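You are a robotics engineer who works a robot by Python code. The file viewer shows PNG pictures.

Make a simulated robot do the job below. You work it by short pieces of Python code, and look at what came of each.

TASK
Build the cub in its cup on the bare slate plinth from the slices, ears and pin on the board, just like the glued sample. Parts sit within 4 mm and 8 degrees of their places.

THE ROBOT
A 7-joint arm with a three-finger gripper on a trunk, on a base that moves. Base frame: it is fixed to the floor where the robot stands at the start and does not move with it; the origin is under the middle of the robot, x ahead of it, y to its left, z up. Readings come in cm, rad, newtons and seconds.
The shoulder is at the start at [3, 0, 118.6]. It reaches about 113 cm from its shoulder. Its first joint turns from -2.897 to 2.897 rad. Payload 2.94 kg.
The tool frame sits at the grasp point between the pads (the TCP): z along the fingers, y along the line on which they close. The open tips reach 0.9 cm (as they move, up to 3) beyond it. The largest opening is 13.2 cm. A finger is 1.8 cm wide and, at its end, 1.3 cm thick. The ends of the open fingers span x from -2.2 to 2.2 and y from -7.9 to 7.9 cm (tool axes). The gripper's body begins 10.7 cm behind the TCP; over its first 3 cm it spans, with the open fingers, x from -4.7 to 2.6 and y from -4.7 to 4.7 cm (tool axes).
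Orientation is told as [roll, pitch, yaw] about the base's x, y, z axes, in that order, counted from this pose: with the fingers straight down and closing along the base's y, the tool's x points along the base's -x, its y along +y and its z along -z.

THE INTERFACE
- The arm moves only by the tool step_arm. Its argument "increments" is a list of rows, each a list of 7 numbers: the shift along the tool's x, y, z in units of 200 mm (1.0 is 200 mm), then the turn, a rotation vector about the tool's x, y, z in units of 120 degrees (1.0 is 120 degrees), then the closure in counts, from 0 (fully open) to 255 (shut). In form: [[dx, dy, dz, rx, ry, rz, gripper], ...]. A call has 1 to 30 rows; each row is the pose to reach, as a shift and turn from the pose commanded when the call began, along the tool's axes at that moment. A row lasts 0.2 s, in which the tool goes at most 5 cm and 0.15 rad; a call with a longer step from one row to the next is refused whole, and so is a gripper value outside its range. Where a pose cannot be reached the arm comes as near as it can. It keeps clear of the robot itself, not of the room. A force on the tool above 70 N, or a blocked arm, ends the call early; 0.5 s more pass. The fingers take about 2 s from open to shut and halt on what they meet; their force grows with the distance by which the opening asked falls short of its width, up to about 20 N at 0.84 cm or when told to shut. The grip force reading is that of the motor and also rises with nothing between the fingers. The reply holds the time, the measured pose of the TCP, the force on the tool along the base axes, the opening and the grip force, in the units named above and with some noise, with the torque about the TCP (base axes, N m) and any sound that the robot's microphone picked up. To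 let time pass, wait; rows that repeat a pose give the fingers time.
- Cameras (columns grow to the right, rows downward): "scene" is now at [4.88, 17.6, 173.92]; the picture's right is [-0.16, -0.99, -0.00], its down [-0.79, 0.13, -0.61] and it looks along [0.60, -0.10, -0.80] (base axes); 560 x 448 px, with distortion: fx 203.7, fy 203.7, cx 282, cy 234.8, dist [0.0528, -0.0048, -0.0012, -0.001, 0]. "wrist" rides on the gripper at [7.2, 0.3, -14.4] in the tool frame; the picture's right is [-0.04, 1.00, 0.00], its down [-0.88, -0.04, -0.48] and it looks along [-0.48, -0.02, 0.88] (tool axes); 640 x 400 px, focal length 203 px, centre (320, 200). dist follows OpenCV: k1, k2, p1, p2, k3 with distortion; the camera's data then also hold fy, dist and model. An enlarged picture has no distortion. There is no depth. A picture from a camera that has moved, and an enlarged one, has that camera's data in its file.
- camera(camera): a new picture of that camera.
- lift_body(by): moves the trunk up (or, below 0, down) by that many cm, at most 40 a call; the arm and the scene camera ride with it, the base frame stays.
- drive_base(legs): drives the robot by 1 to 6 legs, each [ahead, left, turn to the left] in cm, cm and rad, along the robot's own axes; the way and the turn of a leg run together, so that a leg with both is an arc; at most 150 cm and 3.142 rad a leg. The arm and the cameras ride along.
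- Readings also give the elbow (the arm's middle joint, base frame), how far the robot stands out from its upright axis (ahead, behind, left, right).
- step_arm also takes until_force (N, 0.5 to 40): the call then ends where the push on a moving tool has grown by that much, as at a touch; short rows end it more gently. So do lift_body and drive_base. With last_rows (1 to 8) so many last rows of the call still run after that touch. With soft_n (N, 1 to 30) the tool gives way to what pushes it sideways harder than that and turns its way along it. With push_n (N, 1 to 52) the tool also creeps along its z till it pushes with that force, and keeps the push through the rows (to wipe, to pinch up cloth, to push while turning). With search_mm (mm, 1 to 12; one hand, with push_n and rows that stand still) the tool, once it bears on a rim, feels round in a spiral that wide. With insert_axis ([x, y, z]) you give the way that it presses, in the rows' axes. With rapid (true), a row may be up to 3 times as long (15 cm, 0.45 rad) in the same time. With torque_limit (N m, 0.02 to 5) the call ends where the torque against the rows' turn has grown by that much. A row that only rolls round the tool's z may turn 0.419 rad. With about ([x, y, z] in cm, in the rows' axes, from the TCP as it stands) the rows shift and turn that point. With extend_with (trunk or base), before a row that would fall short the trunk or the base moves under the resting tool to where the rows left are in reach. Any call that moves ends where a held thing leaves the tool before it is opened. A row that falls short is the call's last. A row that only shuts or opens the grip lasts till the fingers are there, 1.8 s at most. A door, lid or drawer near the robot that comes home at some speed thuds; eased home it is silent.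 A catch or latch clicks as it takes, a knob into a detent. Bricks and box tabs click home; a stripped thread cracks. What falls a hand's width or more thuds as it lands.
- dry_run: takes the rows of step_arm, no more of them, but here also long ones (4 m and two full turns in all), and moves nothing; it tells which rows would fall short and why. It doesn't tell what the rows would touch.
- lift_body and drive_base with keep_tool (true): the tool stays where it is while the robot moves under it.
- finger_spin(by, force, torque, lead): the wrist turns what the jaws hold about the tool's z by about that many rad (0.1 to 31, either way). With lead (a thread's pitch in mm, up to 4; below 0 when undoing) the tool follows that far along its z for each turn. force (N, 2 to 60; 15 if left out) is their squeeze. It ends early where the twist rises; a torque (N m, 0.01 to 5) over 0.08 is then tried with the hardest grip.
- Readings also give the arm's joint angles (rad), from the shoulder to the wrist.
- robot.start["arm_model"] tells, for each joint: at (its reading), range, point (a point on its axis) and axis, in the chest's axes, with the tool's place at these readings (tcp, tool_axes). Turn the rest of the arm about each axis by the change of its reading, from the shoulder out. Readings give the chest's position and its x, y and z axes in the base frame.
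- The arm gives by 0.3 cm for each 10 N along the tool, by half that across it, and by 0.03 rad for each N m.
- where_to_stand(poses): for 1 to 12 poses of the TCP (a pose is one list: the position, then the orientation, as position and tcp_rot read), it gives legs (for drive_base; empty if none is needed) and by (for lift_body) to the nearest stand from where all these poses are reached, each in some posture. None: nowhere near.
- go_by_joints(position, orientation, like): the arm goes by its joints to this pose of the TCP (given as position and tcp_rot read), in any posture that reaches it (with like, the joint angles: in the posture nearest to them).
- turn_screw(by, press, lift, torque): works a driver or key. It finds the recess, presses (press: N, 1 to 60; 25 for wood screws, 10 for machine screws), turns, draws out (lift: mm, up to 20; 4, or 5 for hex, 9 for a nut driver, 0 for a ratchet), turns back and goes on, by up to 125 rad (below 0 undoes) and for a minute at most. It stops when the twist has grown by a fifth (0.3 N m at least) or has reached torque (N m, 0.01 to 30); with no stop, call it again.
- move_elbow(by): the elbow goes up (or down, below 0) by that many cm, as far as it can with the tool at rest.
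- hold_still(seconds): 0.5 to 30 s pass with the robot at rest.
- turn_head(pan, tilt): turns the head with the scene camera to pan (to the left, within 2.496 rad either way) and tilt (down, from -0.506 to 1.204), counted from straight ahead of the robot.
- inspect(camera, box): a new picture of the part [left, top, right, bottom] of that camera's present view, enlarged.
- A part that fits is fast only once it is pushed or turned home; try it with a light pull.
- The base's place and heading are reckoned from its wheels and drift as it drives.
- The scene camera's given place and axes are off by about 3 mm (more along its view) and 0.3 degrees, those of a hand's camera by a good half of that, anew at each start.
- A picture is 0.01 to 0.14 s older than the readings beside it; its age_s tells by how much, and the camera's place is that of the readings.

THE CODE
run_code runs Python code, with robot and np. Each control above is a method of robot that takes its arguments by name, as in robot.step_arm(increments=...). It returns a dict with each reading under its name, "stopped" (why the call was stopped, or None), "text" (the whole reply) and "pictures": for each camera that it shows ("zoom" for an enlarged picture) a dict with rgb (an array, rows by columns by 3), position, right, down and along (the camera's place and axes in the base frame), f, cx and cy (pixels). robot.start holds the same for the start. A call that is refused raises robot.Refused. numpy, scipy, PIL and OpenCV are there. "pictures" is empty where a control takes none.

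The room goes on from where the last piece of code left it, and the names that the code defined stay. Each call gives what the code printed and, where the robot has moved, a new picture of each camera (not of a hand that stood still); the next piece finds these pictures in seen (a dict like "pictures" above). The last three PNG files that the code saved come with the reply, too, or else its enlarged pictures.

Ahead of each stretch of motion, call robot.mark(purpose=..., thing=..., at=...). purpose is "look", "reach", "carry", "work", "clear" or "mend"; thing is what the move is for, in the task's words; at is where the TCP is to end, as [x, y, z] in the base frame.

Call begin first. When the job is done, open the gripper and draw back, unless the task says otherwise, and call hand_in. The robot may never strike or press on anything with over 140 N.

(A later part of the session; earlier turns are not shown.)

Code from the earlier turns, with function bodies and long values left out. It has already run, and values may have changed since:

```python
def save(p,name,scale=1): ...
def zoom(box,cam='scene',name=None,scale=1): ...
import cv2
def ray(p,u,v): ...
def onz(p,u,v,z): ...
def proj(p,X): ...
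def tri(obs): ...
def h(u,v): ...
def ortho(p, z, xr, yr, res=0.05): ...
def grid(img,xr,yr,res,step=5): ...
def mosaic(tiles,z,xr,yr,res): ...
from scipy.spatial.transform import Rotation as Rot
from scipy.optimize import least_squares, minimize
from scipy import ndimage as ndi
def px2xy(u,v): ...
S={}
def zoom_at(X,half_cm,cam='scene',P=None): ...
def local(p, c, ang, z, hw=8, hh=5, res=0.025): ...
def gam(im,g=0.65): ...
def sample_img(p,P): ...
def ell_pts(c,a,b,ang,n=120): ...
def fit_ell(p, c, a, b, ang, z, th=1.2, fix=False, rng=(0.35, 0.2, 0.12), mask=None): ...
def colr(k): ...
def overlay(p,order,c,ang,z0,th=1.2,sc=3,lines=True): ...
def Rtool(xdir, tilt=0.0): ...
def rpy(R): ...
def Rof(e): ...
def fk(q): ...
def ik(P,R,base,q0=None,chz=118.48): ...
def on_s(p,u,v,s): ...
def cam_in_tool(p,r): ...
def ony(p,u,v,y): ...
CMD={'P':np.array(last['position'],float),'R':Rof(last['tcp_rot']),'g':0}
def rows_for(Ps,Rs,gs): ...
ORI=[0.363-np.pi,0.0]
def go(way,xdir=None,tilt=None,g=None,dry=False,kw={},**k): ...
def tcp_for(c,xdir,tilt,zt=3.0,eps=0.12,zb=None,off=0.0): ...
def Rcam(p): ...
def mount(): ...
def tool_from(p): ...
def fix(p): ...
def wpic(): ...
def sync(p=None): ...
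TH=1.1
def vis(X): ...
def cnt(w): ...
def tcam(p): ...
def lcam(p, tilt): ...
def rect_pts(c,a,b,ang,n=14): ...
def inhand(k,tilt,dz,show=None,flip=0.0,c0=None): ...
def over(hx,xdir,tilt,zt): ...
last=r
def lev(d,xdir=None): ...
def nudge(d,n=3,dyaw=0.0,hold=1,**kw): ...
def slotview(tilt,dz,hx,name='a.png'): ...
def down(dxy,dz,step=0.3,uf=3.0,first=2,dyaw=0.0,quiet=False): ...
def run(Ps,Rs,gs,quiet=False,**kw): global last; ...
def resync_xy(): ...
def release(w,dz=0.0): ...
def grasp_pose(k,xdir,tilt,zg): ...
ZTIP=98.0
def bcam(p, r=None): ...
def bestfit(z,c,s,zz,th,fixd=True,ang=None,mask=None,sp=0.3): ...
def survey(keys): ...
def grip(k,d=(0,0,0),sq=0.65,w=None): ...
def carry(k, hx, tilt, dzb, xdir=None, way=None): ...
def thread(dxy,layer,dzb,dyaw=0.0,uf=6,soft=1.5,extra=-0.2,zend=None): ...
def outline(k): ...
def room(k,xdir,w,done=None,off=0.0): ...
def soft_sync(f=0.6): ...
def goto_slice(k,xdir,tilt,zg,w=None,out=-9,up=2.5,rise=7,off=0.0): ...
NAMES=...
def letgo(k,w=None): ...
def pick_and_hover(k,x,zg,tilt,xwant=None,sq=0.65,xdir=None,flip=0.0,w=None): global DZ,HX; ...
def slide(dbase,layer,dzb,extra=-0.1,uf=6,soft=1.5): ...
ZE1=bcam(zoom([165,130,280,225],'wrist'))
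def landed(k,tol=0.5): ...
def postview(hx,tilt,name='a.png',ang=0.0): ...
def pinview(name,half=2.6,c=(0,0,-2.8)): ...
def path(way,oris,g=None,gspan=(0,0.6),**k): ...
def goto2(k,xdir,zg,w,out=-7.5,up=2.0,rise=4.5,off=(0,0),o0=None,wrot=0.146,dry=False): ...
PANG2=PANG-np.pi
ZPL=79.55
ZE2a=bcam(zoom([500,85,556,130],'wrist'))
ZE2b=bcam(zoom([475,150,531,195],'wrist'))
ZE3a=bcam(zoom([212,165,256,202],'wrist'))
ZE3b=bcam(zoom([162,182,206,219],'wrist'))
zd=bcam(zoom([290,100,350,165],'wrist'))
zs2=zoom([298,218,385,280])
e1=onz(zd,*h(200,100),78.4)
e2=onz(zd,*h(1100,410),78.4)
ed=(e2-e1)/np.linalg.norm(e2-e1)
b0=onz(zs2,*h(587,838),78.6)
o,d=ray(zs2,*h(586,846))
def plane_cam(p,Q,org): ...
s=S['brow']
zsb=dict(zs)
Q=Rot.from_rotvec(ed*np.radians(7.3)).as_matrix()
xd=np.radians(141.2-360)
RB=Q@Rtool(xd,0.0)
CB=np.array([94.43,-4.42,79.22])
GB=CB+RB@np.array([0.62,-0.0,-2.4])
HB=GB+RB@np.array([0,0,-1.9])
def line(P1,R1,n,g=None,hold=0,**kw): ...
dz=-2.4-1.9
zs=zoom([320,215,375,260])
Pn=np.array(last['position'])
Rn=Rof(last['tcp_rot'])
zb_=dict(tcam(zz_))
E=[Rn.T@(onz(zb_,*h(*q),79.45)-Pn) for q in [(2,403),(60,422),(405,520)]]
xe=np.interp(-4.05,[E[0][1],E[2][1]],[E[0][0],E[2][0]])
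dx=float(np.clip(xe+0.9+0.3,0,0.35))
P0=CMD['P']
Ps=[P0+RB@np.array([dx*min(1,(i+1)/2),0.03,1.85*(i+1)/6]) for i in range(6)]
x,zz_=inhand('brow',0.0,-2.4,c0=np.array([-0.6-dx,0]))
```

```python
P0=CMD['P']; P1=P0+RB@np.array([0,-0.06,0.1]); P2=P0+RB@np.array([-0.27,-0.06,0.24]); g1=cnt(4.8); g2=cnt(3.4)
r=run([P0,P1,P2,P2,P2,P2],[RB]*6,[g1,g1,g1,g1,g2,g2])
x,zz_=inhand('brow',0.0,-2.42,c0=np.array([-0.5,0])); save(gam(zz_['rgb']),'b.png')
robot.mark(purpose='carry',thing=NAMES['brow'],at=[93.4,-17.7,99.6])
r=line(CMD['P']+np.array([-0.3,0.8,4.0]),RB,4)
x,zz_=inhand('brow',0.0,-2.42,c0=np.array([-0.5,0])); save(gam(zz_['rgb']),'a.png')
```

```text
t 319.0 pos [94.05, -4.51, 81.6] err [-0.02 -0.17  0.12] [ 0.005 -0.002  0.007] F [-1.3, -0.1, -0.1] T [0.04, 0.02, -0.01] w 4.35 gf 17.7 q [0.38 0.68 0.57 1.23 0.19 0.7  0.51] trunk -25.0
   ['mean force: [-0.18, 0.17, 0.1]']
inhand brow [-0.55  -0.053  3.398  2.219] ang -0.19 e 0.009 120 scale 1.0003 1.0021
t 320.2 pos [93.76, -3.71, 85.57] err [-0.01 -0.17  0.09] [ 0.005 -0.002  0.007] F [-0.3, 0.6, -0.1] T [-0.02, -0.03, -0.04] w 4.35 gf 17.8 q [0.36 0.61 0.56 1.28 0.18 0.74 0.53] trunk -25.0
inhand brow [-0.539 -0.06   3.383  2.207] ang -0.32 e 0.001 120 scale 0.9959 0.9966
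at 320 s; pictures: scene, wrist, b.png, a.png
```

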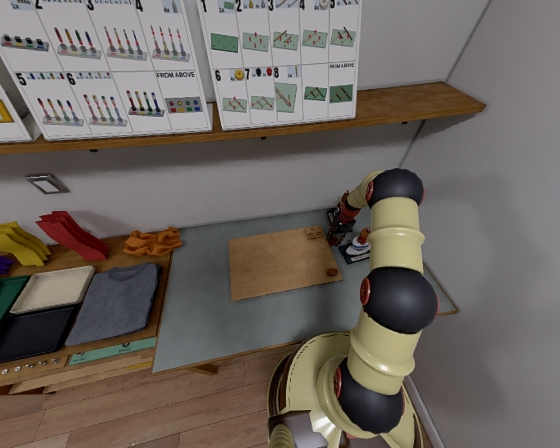

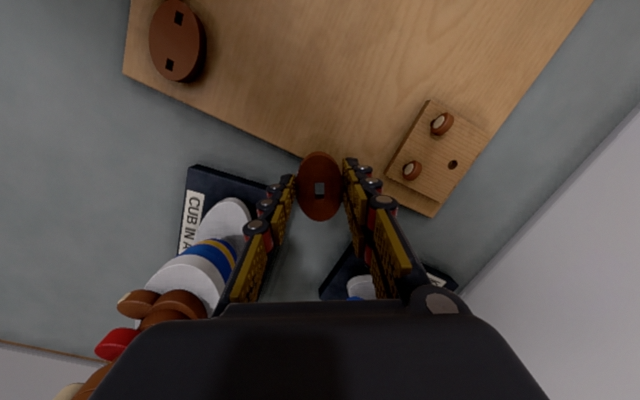

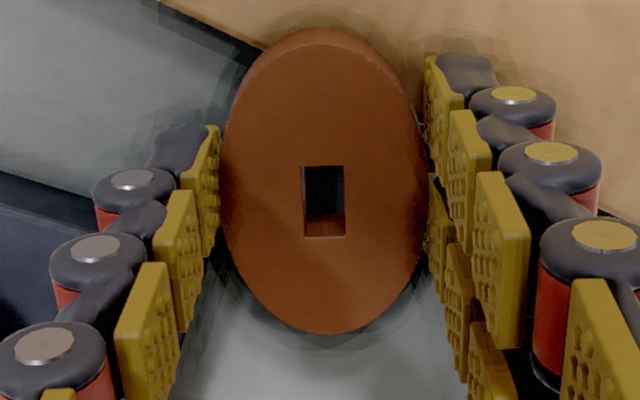

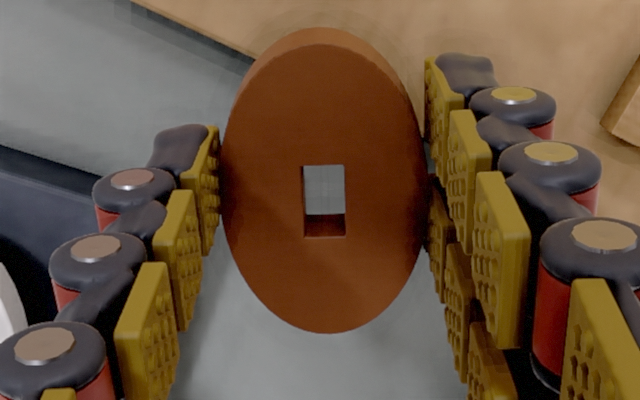

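```python
ORI[:]=[xd,0.0]; HX=x; DZ=-2.47; c0=np.array([-0.55,0])
POST=np.array([93.2,-17.2])
xp=PANG2+0.008-HX[4]; H=over(HX,xp,0.0,ZTIP+0.8-DZ+TH); P0=CMD['P']
r=go([[P0[0]-0.3,P0[1]-0.5,100],[93.4,-8,104],H+[0,0,1.8],H],xp,0.0,smooth=1.3,ospan=(0.0,0.7),v=2.8)
HX,_=inhand('brow',0.0,DZ,c0=c0); z=postview(HX,0.0); W_HELD=last['gripper_width']
```

```text
t 323.2 pos [92.8, -16.98, 102.55] err [-0.08 -0.22  0.18] [ 0.003 -0.003  0.004] F [-0.1, -0.2, 0.4] T [0.0, -0.02, 0.03] w 4.35 gf 17.1 q [0.52 0.38 0.47 1.37 0.   0.92 0.89] trunk -25.0
inhand brow [-0.558 -0.056  3.397  2.22 ] ang -0.4 e 0.008 120 scale 1.0002 1.0026
   offset by readings [ 0.14 -0.15]
at 323 s; pictures: scene, wrist, a.png
```

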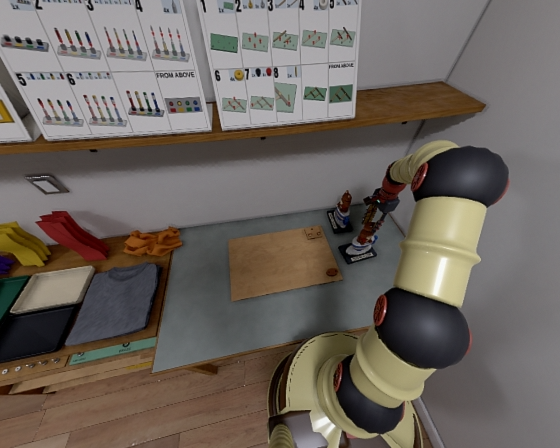

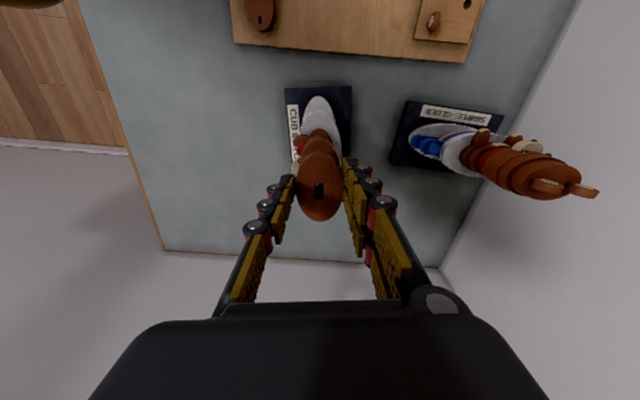

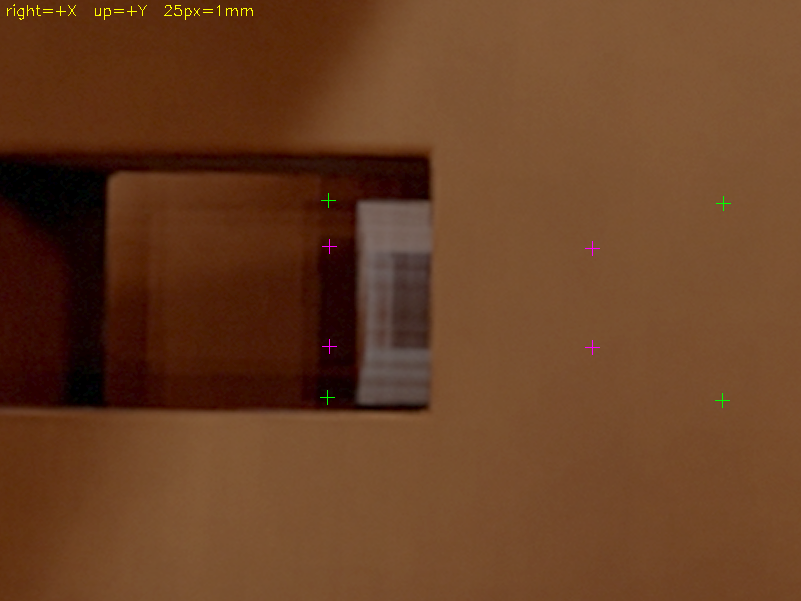

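```python
r=thread([0.15,-0.04],15,-DZ+TH,dyaw=0.006,extra=-0.1)
if landed('brow'):
    letgo('brow',5.7)
    zt_=last['position'][2]; dz=ZPL+16*TH-zt_
    xb,zz_=inhand('brow',0.0,dz,c0=c0); save(gam(zz_['rgb']),'b.png',2)
    z=postview(xb,0.0); print('brow centre by reading',(np.array(last['position'])+lev([xb[0],xb[1],0])).round(2),np.degrees(ORI[0]+xb[4]))
```

```text
t 325.4 pos [92.84, -16.84, 99.68] err [-0.   -0.23  0.16] [ 0.004 -0.     0.005] F [-1.6, -1.0, 0.7] T [-0.05, 0.03, -0.02] w 4.35 gf 17.9 q [0.52 0.4  0.49 1.37 0.   0.87 0.88] trunk -25.0
   underside at 96.11 layer at 96.05 post by reading [ 93.17 -17.3 ] by cmd [ 93.17 -17.07]
t 326.4 pos [92.86, -16.81, 99.69] err [ 0.02 -0.2   0.17] [0.003 0.001 0.005] F [0.4, -0.6, -0.3] T [-0.02, 0.02, 0.01] w 5.69 gf 0.0 q [0.52 0.4  0.49 1.37 0.   0.88 0.88] trunk -25.0
   ['mean force: [-0.39, -0.31, -0.01]']
inhand brow [-0.472 -0.019  3.377  2.183] ang -1.33 e 0.008 120 scale 0.9942 0.9861
   offset by readings [-0.06 -0.04]
brow centre by reading [ 93.11 -17.21  99.69] -241.46643477508502
at 326 s; pictures: scene, wrist, b.png, a.png
```

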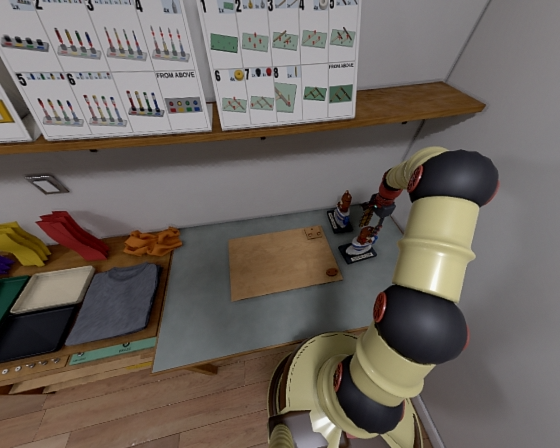

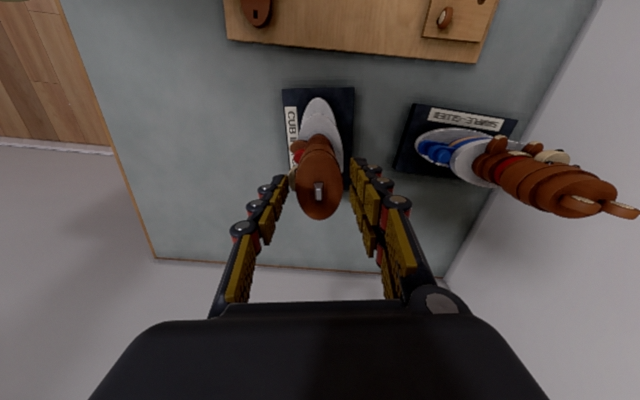

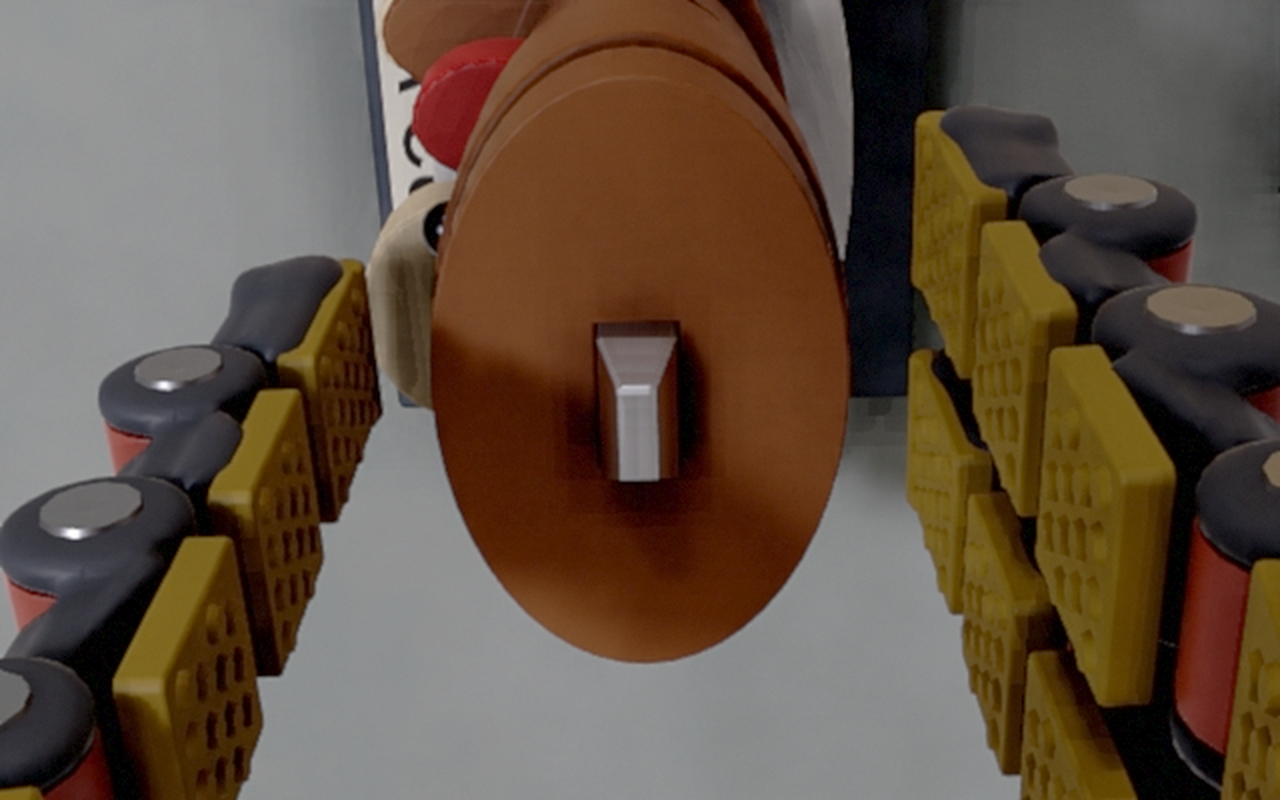

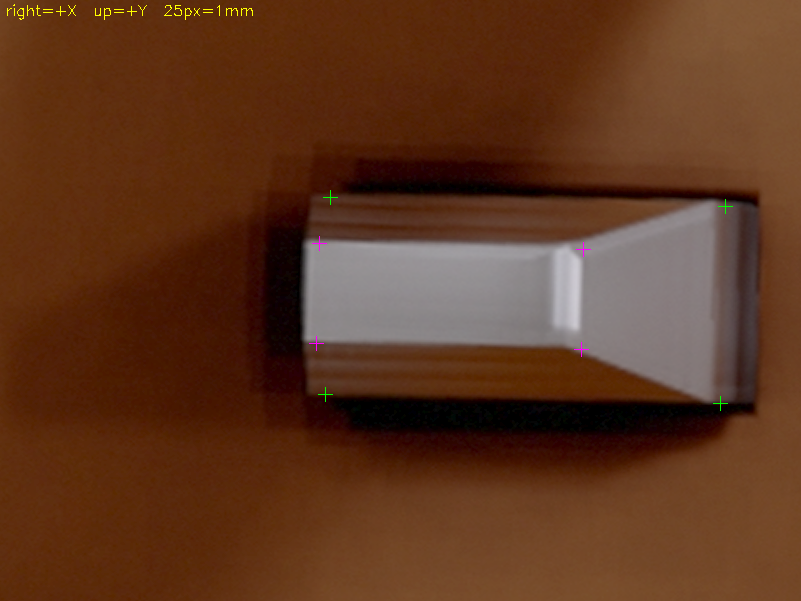

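```python
PREAD=np.array([93.13,-17.24]); BROWOFF=(-0.04,0.0)
S['top']['c']=np.array([77.35,-4.73]); S['top']['ang']=np.radians(-67.2); xd=S['top']['ang']-np.pi
r=goto2('top',xd,81.95,5.7,out=6.5,rise=2.0)
zt_=last['position'][2]
zl=lcam(zoom_at([0,0,79.85-zt_],3.6,'wrist',lcam(wpic(),0.0)),0.0); save(gam(zl['rgb']),'a.png',2)
for zz,th in ((79.8,1.4),(79.9,1.5),(80.0,1.6)):
    x,e,n=bestfit(zl,np.zeros(2),S['top'],zz-zt_,th-0.04,fixd=False,ang=0.0,sp=0.2); print(zz,x.round(3),e)
```

```text
t 329.7 pos [77.37, -4.77, 82.23] err [ 0.02 -0.04  0.28] [ 0.006 -0.004  0.004] F [0.2, 0.0, 0.2] T [0.02, 0.04, 0.01] w 5.69 gf 0.0 q [0.32 0.31 0.78 1.69 0.02 0.35 1.19] trunk -25.0
79.8 [ 0.071 -0.231  2.904  1.898  0.01 ] 0.008860739803482983
79.9 [ 0.102 -0.231  2.871  1.888  0.011] 0.007281686534636277
80.0 [ 0.138 -0.234  2.843  1.875  0.009] 0.0074119371012511025
at 330 s; pictures: scene, wrist, a.png
```

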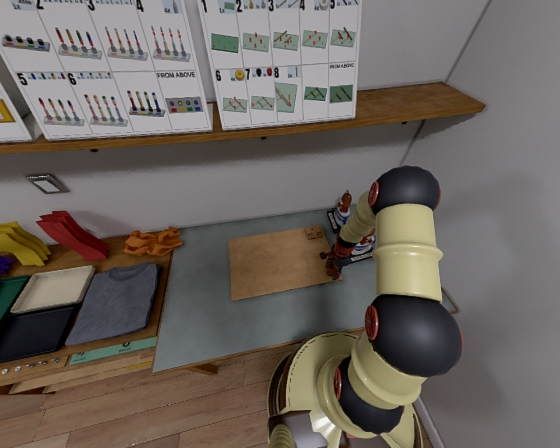

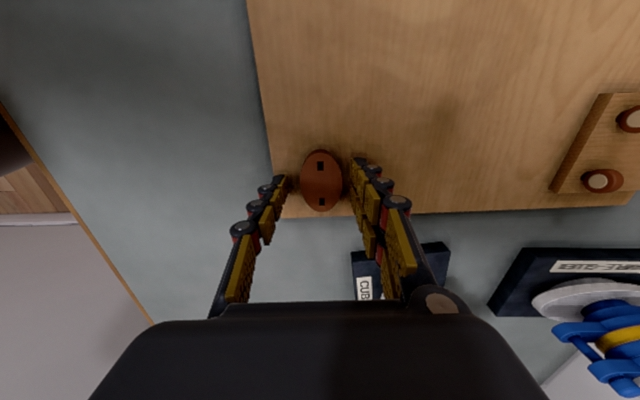

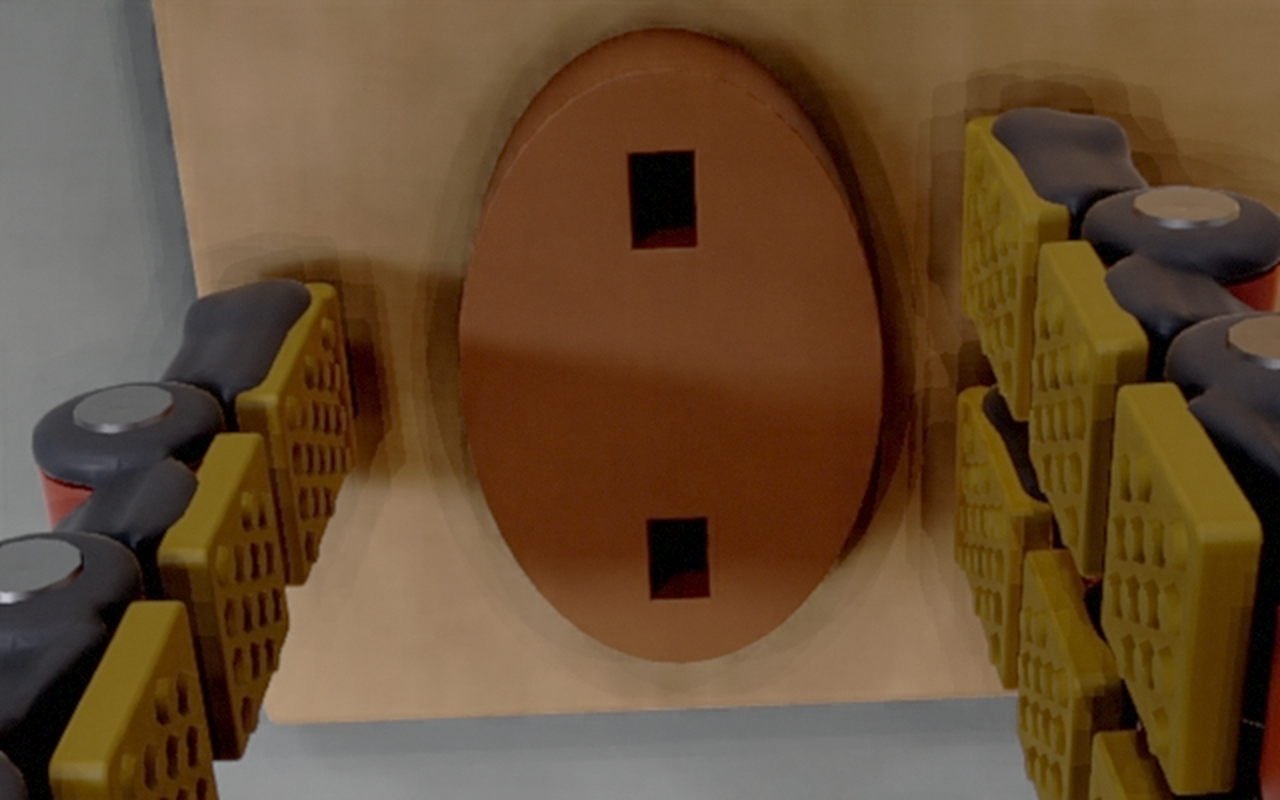

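```python
for q in [[(628,153),(695,149),(697,246),(632,249)],[(646,519),(708,516),(710,598),(650,600)]]:
    p=np.array([onz(zl,*h(*a),79.8-zt_) for a in q]); print(p.mean(0).round(3),np.linalg.norm(p[0]-p[1]).round(3),np.linalg.norm(p[1]-p[2]).round(3))
S['top'].update(a=2.9,b=1.9); THT=1.4
r=grip('top',[0.05,-0.15,-0.2],sq=0.95); DZ=79.8-last['position'][2]
def inhand_top(dz,c0=np.zeros(2)):
    z=lcam(zoom_at([c0[0]+0.3,c0[1],dz],4.0,'wrist',lcam(wpic(),0.0)),0.0)
    x,e,n=bestfit(z,c0,S['top'],dz,THT-0.04,fixd=False,ang=0.0,sp=0.15); print('top',x.round(3),round(e,3)); return x,z
HX,_=inhand_top(DZ)
robot.mark(purpose='carry',thing=NAMES['top'],at=[93.1,-17.2,100.8])
POST=np.array([93.13,-17.15]); xp=np.radians(-241.1)-HX[4]; H=over(HX,xp,0.0,ZTIP+0.55-DZ+THT); P0=CMD['P']
r=go([P0+[0,0,6],[81,-6.5,99],[87,-11.5,104],H+[0,0,1.6],H],xp,0.0,smooth=1.3,ospan=(0.1,0.8),v=3.0)
HX,zz_=inhand_top(DZ); W_HELD=last['gripper_width']; zt_=last['position'][2]
sl=(np.array(last['position'])+lev([HX[0],HX[1],0]))[:2]; print('offset by readings',lev([*(PREAD-sl),0],-ORI[0]).round(2))
im=np.ascontiguousarray(gam(local(zz_,HX[:2]+[1,0],0.0,ZPL+16*TH-zt_,hw=4.5,hh=3,res=0.0075)))
pts,_=ell_pts(HX[:2],3.39,2.2,HX[4],n=60)
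for p in pts: cv2.circle(im,(int(round((p[0]-HX[0]-1+4.5)/0.0075)),int(round((-(p[1]-HX[1])+3)/0.0075))),1,(0,255,0),-1)
save(im,'a.png')
```

```text
[ 1.841 -0.242 -2.43 ] 0.57 0.868
[-1.685 -0.238 -2.43 ] 0.578 0.882
t 331.3 pos [77.39, -4.77, 81.99] err [-0.08 -0.14  0.24] [ 0.006 -0.002  0.006] F [0.1, -0.6, 0.8] T [0.02, 0.01, 0.01] w 3.78 gf 19.2 q [0.32 0.32 0.78 1.68 0.02 0.35 1.19] trunk -25.0
   ['mean force: [0.23, -0.04, 0.2]']
top [ 0.016 -0.077  2.917  1.914  0.006] 0.008
t 334.8 pos [92.94, -17.31, 102.57] err [-0.13 -0.11  0.43] [0.001 0.    0.004] F [0.6, -0.3, -0.5] T [0.01, 0.03, 0.01] w 3.78 gf 19.6 q [0.53 0.39 0.46 1.36 0.   0.92 0.9 ] trunk -25.0
top [ 3.000e-02 -7.400e-02  2.912e+00  1.912e+00  2.000e-03] 0.007
offset by readings [-0.06 -0.13  0.  ]
at 335 s; pictures: scene, wrist, a.png
```

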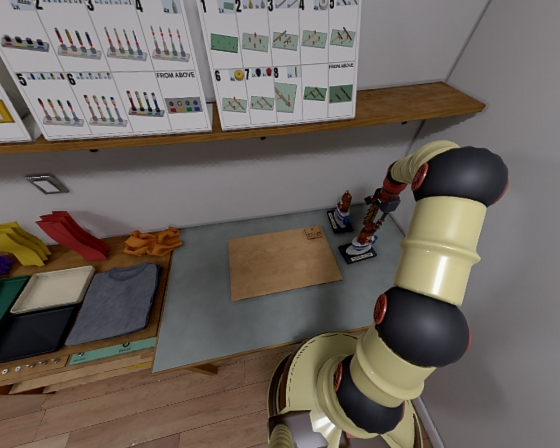

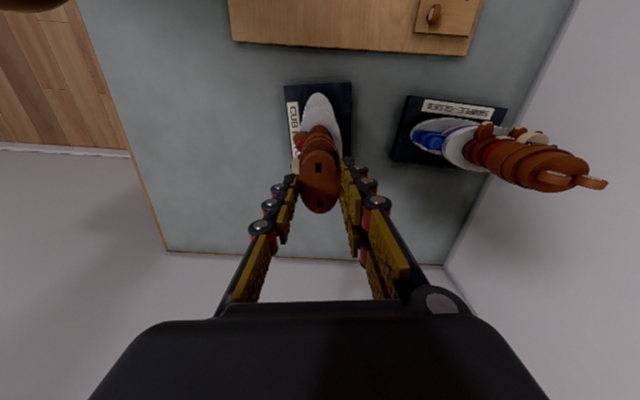

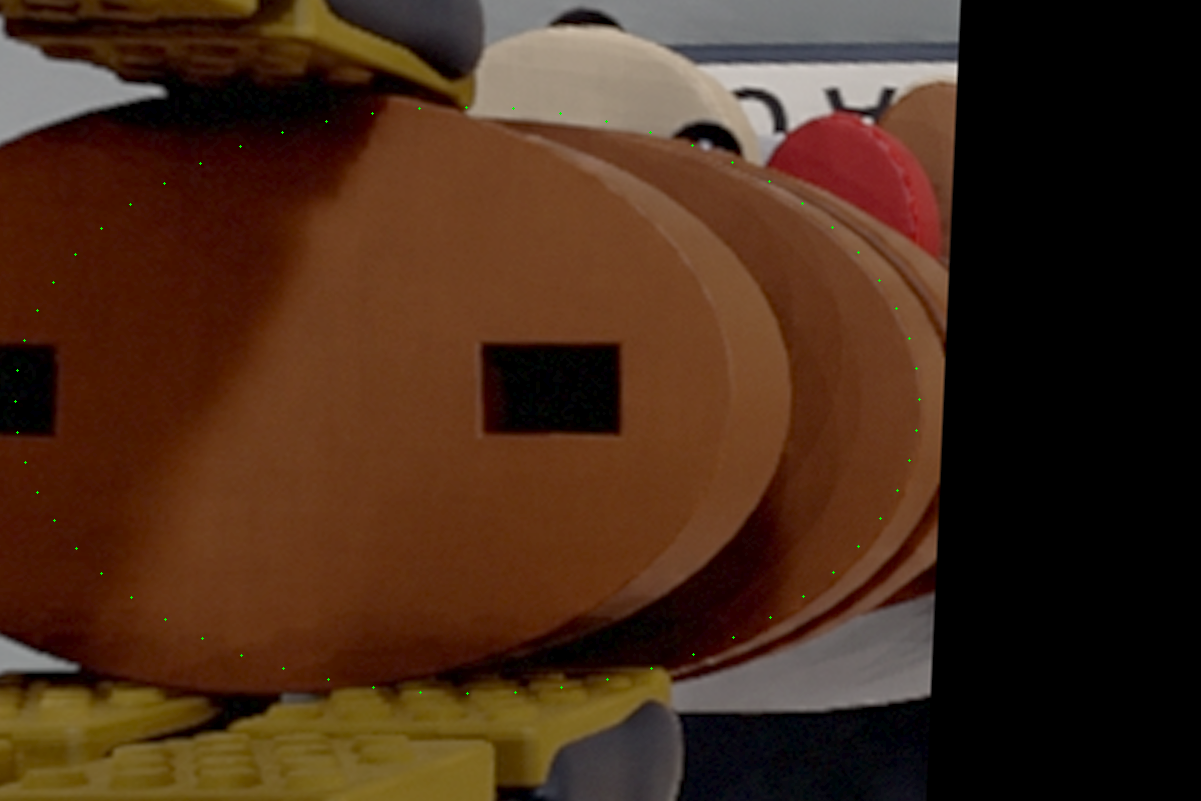

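```python
P0=CMD['P'].copy(); dzs=np.cumsum([0.2,0.3,0.3,0.25,0.2,0.2,0.15,0.15,0.12,0.12,0.1])
Ps=[P0+lev([-0.04*min(1,(i+1)/2),-0.09*min(1,(i+1)/2),-d]) for i,d in enumerate(dzs)]
r=run(Ps,[CMD['R']]*len(Ps),[CMD['g']]*len(Ps),until_force=4,soft_n=1.5)
print('underside',last['position'][2]+DZ-THT,'brow top',ZPL+16*TH)
x2,zz_=inhand_top(DZ); save(gam(zz_['rgb']),'a.png',2)
zs=zoom([358,216,384,242]); save(gam(zs['rgb']),'b.png',2)
```

```text
STOPPED: stopped in row 9: the force on the tool changed by as much as was asked; the commanded pose now lies on the row's line, as far along as the tool got
t 337.0 pos [93.06, -17.29, 100.91] err [-0.11 -0.1   0.  ] [0.002 0.003 0.004] F [-0.8, 0.5, 0.0] T [0.03, 0.04, 0.0] w 3.78 gf 19.3 q [0.53 0.41 0.47 1.36 0.   0.91 0.9 ] trunk -25.0
underside 97.32 brow top 97.15
top [ 2.800e-02 -7.300e-02  2.910e+00  1.914e+00  2.000e-03] 0.006
at 337 s; pictures: scene, wrist, a.png, b.png
```

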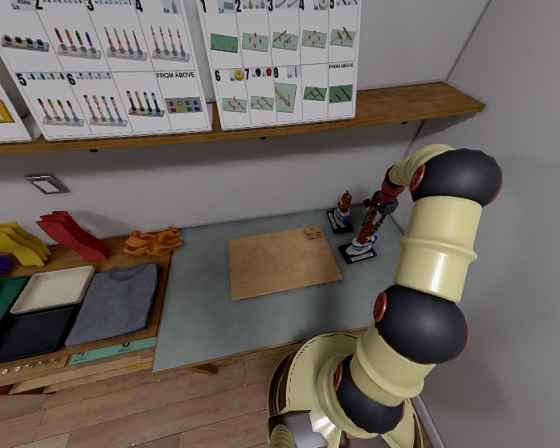

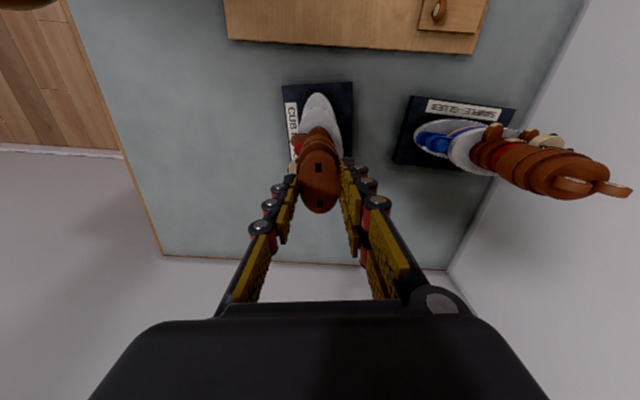

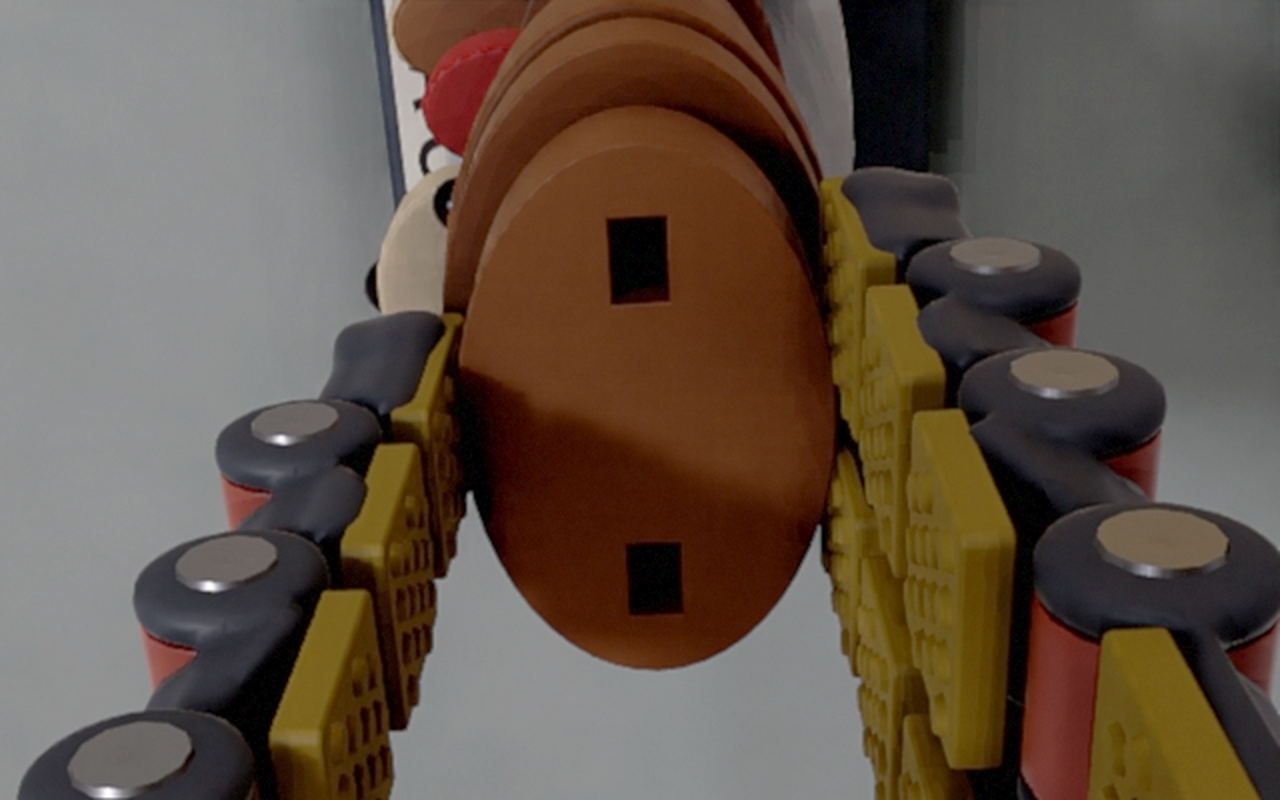

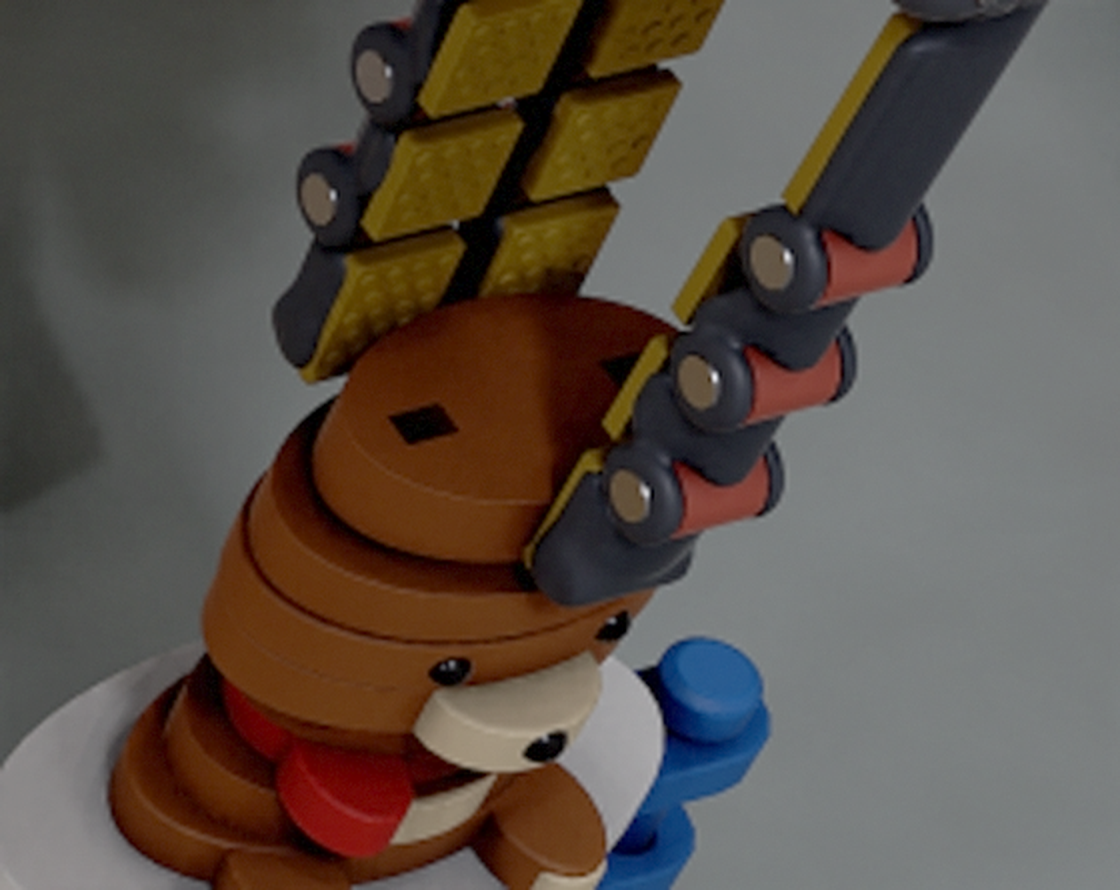

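```python
letgo('top',5.0); zt_=last['position'][2]; ZTOP=ZPL+16*TH+THT
xt,zz_=inhand_top(ZTOP-zt_); save(gam(zz_['rgb']),'a.png',2)
TOPC=(np.array(last['position'])+lev([xt[0],xt[1],0]))[:2]; TOPA=last['tcp_rot'][2]-np.pi+xt[4]; print(TOPC,np.degrees(TOPA),np.degrees(ORI[0]+xt[4]))
zS=bcam(zoom([520,130,640,215],'wrist')); save(gam(zS['rgb']),'b.png',2)
def cream(p,near,thr=None):
    im=p['rgb'].astype(float); hsv=cv2.cvtColor(p['rgb'],cv2.COLOR_RGB2HSV).astype(float)
    u,v=int(near[0]),int(near[1]); ref=np.median(im[v-3:v+4,u-3:u+4].reshape(-1,3),0)
    m=(im[...,2]>0.55*ref[2])&(im[...,1]>0.6*ref[1])&(im[...,2]/np.maximum(im[...,0],1)>0.72*ref[2]/ref[0]); L,_=ndi.label(m); m=ndi.binary_fill_holes(L==L[v,u])
    c=max(cv2.findContours(m.astype(np.uint8),cv2.RETR_EXTERNAL,cv2.CHAIN_APPROX_NONE)[0],key=len)[:,0].astype(float); return c
def fit_disc(obs,x0):
    def res(x):
        n=np.array([np.cos(x[3])*np.cos(x[4]),np.sin(x[3])*np.cos(x[4]),np.sin(x[4])]); out=[]
        for i,(p,c) in enumerate(obs):
            D=np.array(p['along'])+((c[:,0:1]-p['cx'])/p['f'])*np.array(p['right'])+((c[:,1:2]-p['cy'])/p['f'])*np.array(p['down'])
            C=x[:3]+x[6+3*i:9+3*i]; t=((C-p['position'])@n)/(D@n); X=p['position']+D*t[:,None]
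            out.append((np.linalg.norm(X-C,axis=1)-x[5])*np.abs(D@n).mean()*10/np.sqrt(len(c))/0.05); out.append(x[6+3*i:9+3*i]/0.12)
        return np.concatenate(out)
    r=least_squares(res,np.r_[x0,np.zeros(3*len(obs))]); return r.x,r.cost
oL=[(ZE2a,cream(ZE2a,(262,210))),(ZE3a,cream(ZE3a,(293,170)))]
oR=[(ZE2b,cream(ZE2b,(268,208))),(ZE3b,cream(ZE3b,(296,165))),(ZE1,cream(ZE1,(434,148)))]
for o,x0 in ((oL,[97.3,9,80.7,np.radians(-155),0,0.6]),(oR,[99.3,4.3,80.7,np.radians(-155),0,0.6])):
    x,c=fit_disc(o,x0); print([len(a[1]) for a in o],x[:3].round(2),np.degrees(x[3:5]).round(1),x[5].round(3),x[6:].round(2),round(c,2))
```

```text
t 338.5 pos [93.02, -17.27, 100.93] err [-0.15 -0.08  0.02] [0.002 0.003 0.004] F [-0.1, 0.2, 1.0] T [-0.01, 0.0, 0.01] w 5.04 gf 0.1 q [0.53 0.4  0.47 1.36 0.   0.91 0.9 ] trunk -25.0
   ['mean force: [-0.42, -0.08, -0.19]']
top [ 0.105 -0.081  2.87   1.892  0.009] 0.008
[ 93.04046961 -17.13880107] -240.70919226116584 -240.9179808707704
[428, 307] [97.24  8.89 80.7 ] [-157.7    0.4] 0.581 [ 0.03 -0.03 -0.   -0.03  0.03  0.  ] 2.81
[338, 309, 124] [99.2   4.23 80.62] [-158.1    0.2] 0.58 [ 0.07  0.04  0.04  0.02  0.04  0.01 -0.08 -0.08 -0.05] 5.47
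at 339 s; pictures: scene, wrist, a.png, b.png
```

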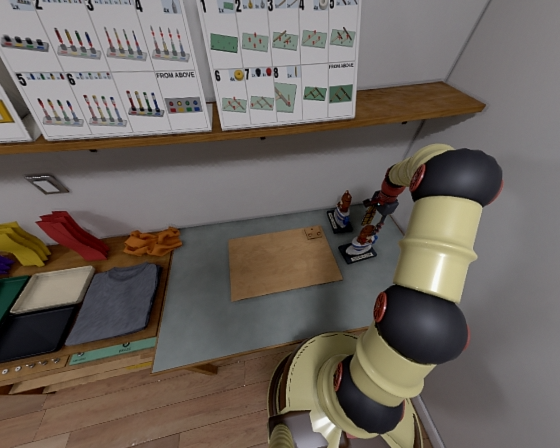

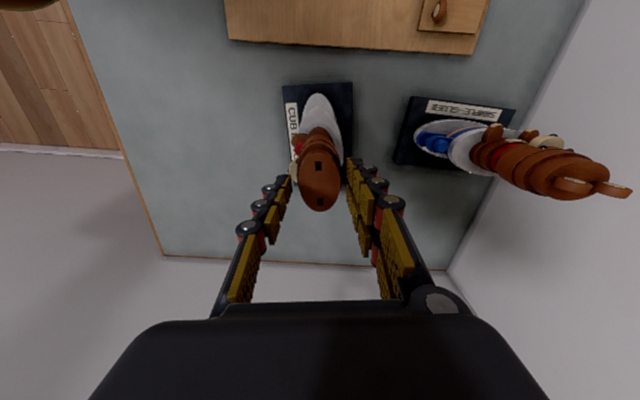

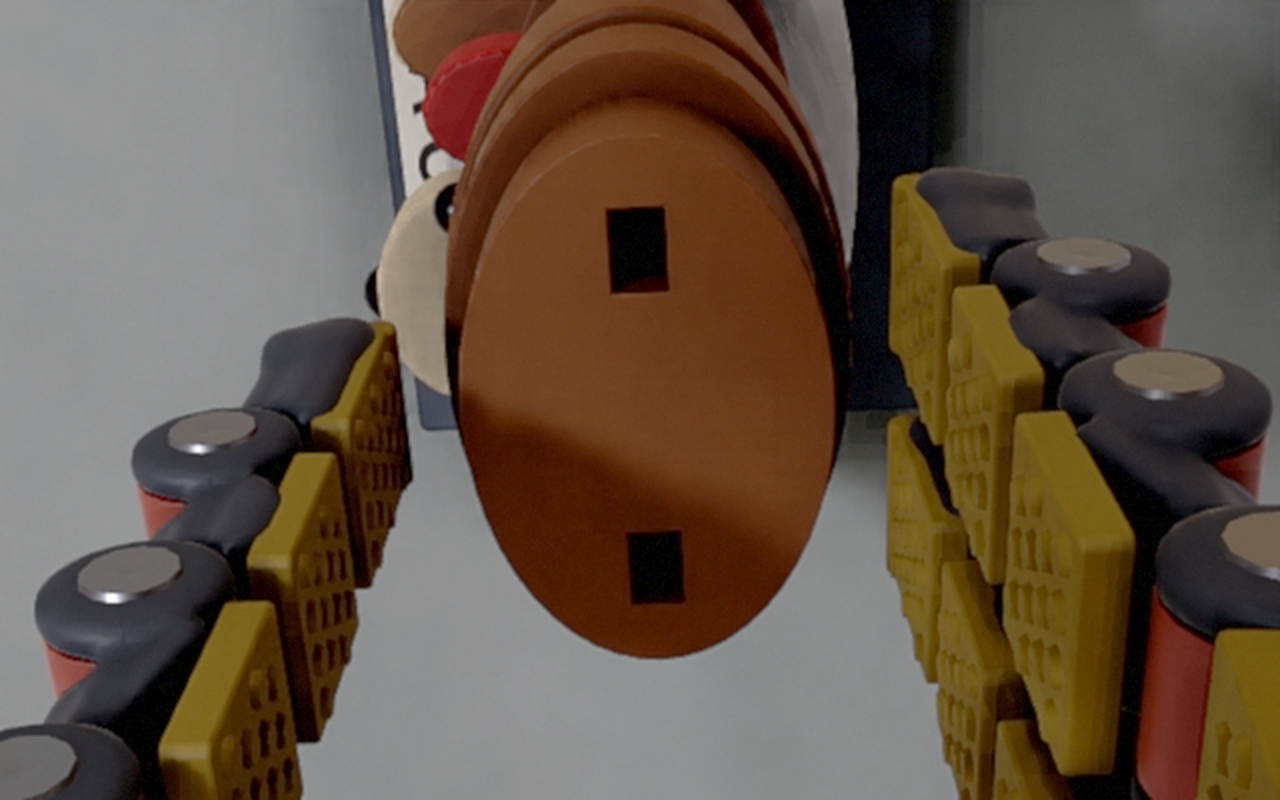

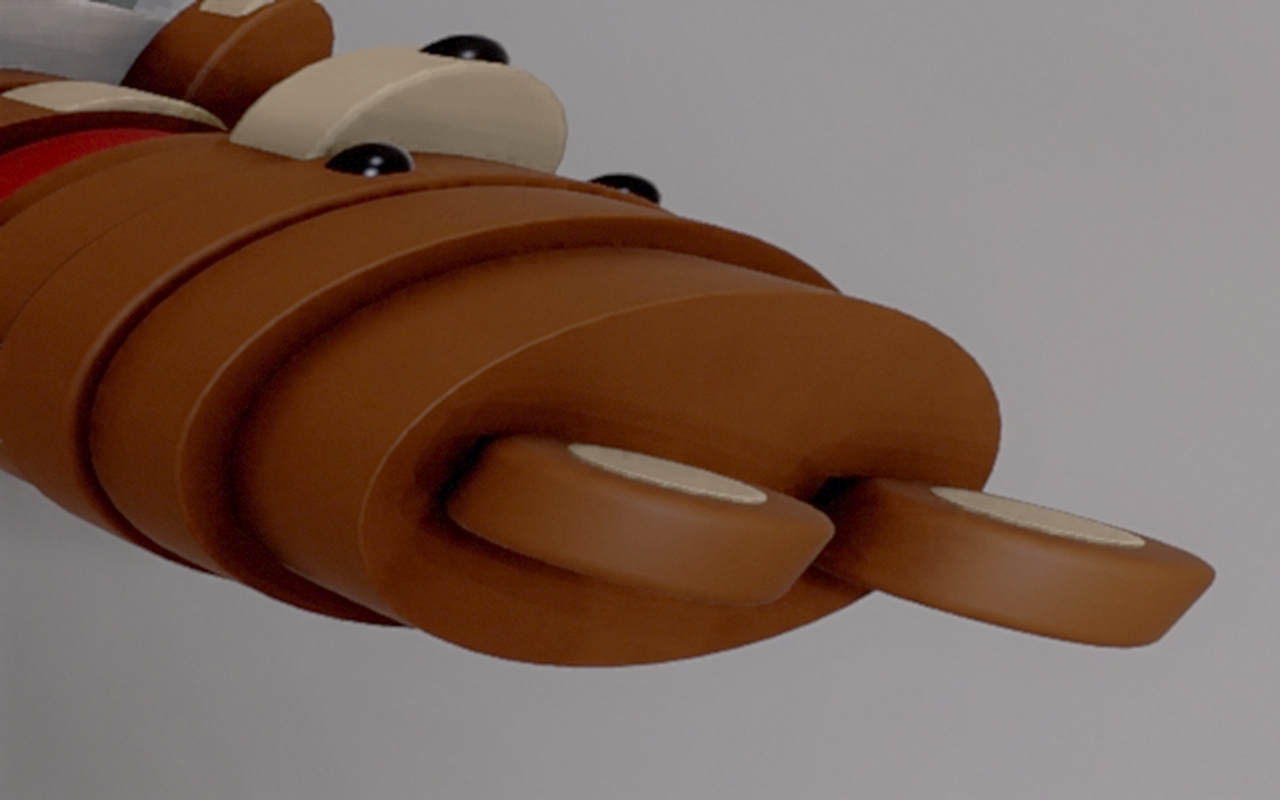

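```python
nE=np.array([np.cos(np.radians(-157.8)),np.sin(np.radians(-157.8))])
S['earR']=dict(c=np.array([99.20,4.23])-0.43*nE,a=1.0,b=0.43,ang=0); S['earL']=dict(c=np.array([97.24,8.89])-0.43*nE,a=1.0,b=0.43,ang=0)
NAMES['earR']='right ear'; NAMES['earL']='left ear'; XE=np.radians(-247.8)
r=goto2('earR',XE,83.1,2.8,out=5.5,up=2.2,rise=2.4)
zE=pinview('a.png',half=2.6,c=(0,0,-2.6))
zs=zoom([304,218,330,243]); save(gam(zs['rgb']),'b.png',2)
```

```text
t 341.8 pos [99.56, 4.38, 83.21] err [-0.04 -0.01  0.11] [-0.001  0.003 -0.001] F [-0.1, -0.2, -0.3] T [0.02, 0.01, -0.02] w 2.84 gf 0.2 q [0.21 0.78 0.48 1.1  0.   0.77 1.34] trunk -25.0
at 342 s; pictures: scene, wrist, a.png, b.png
```

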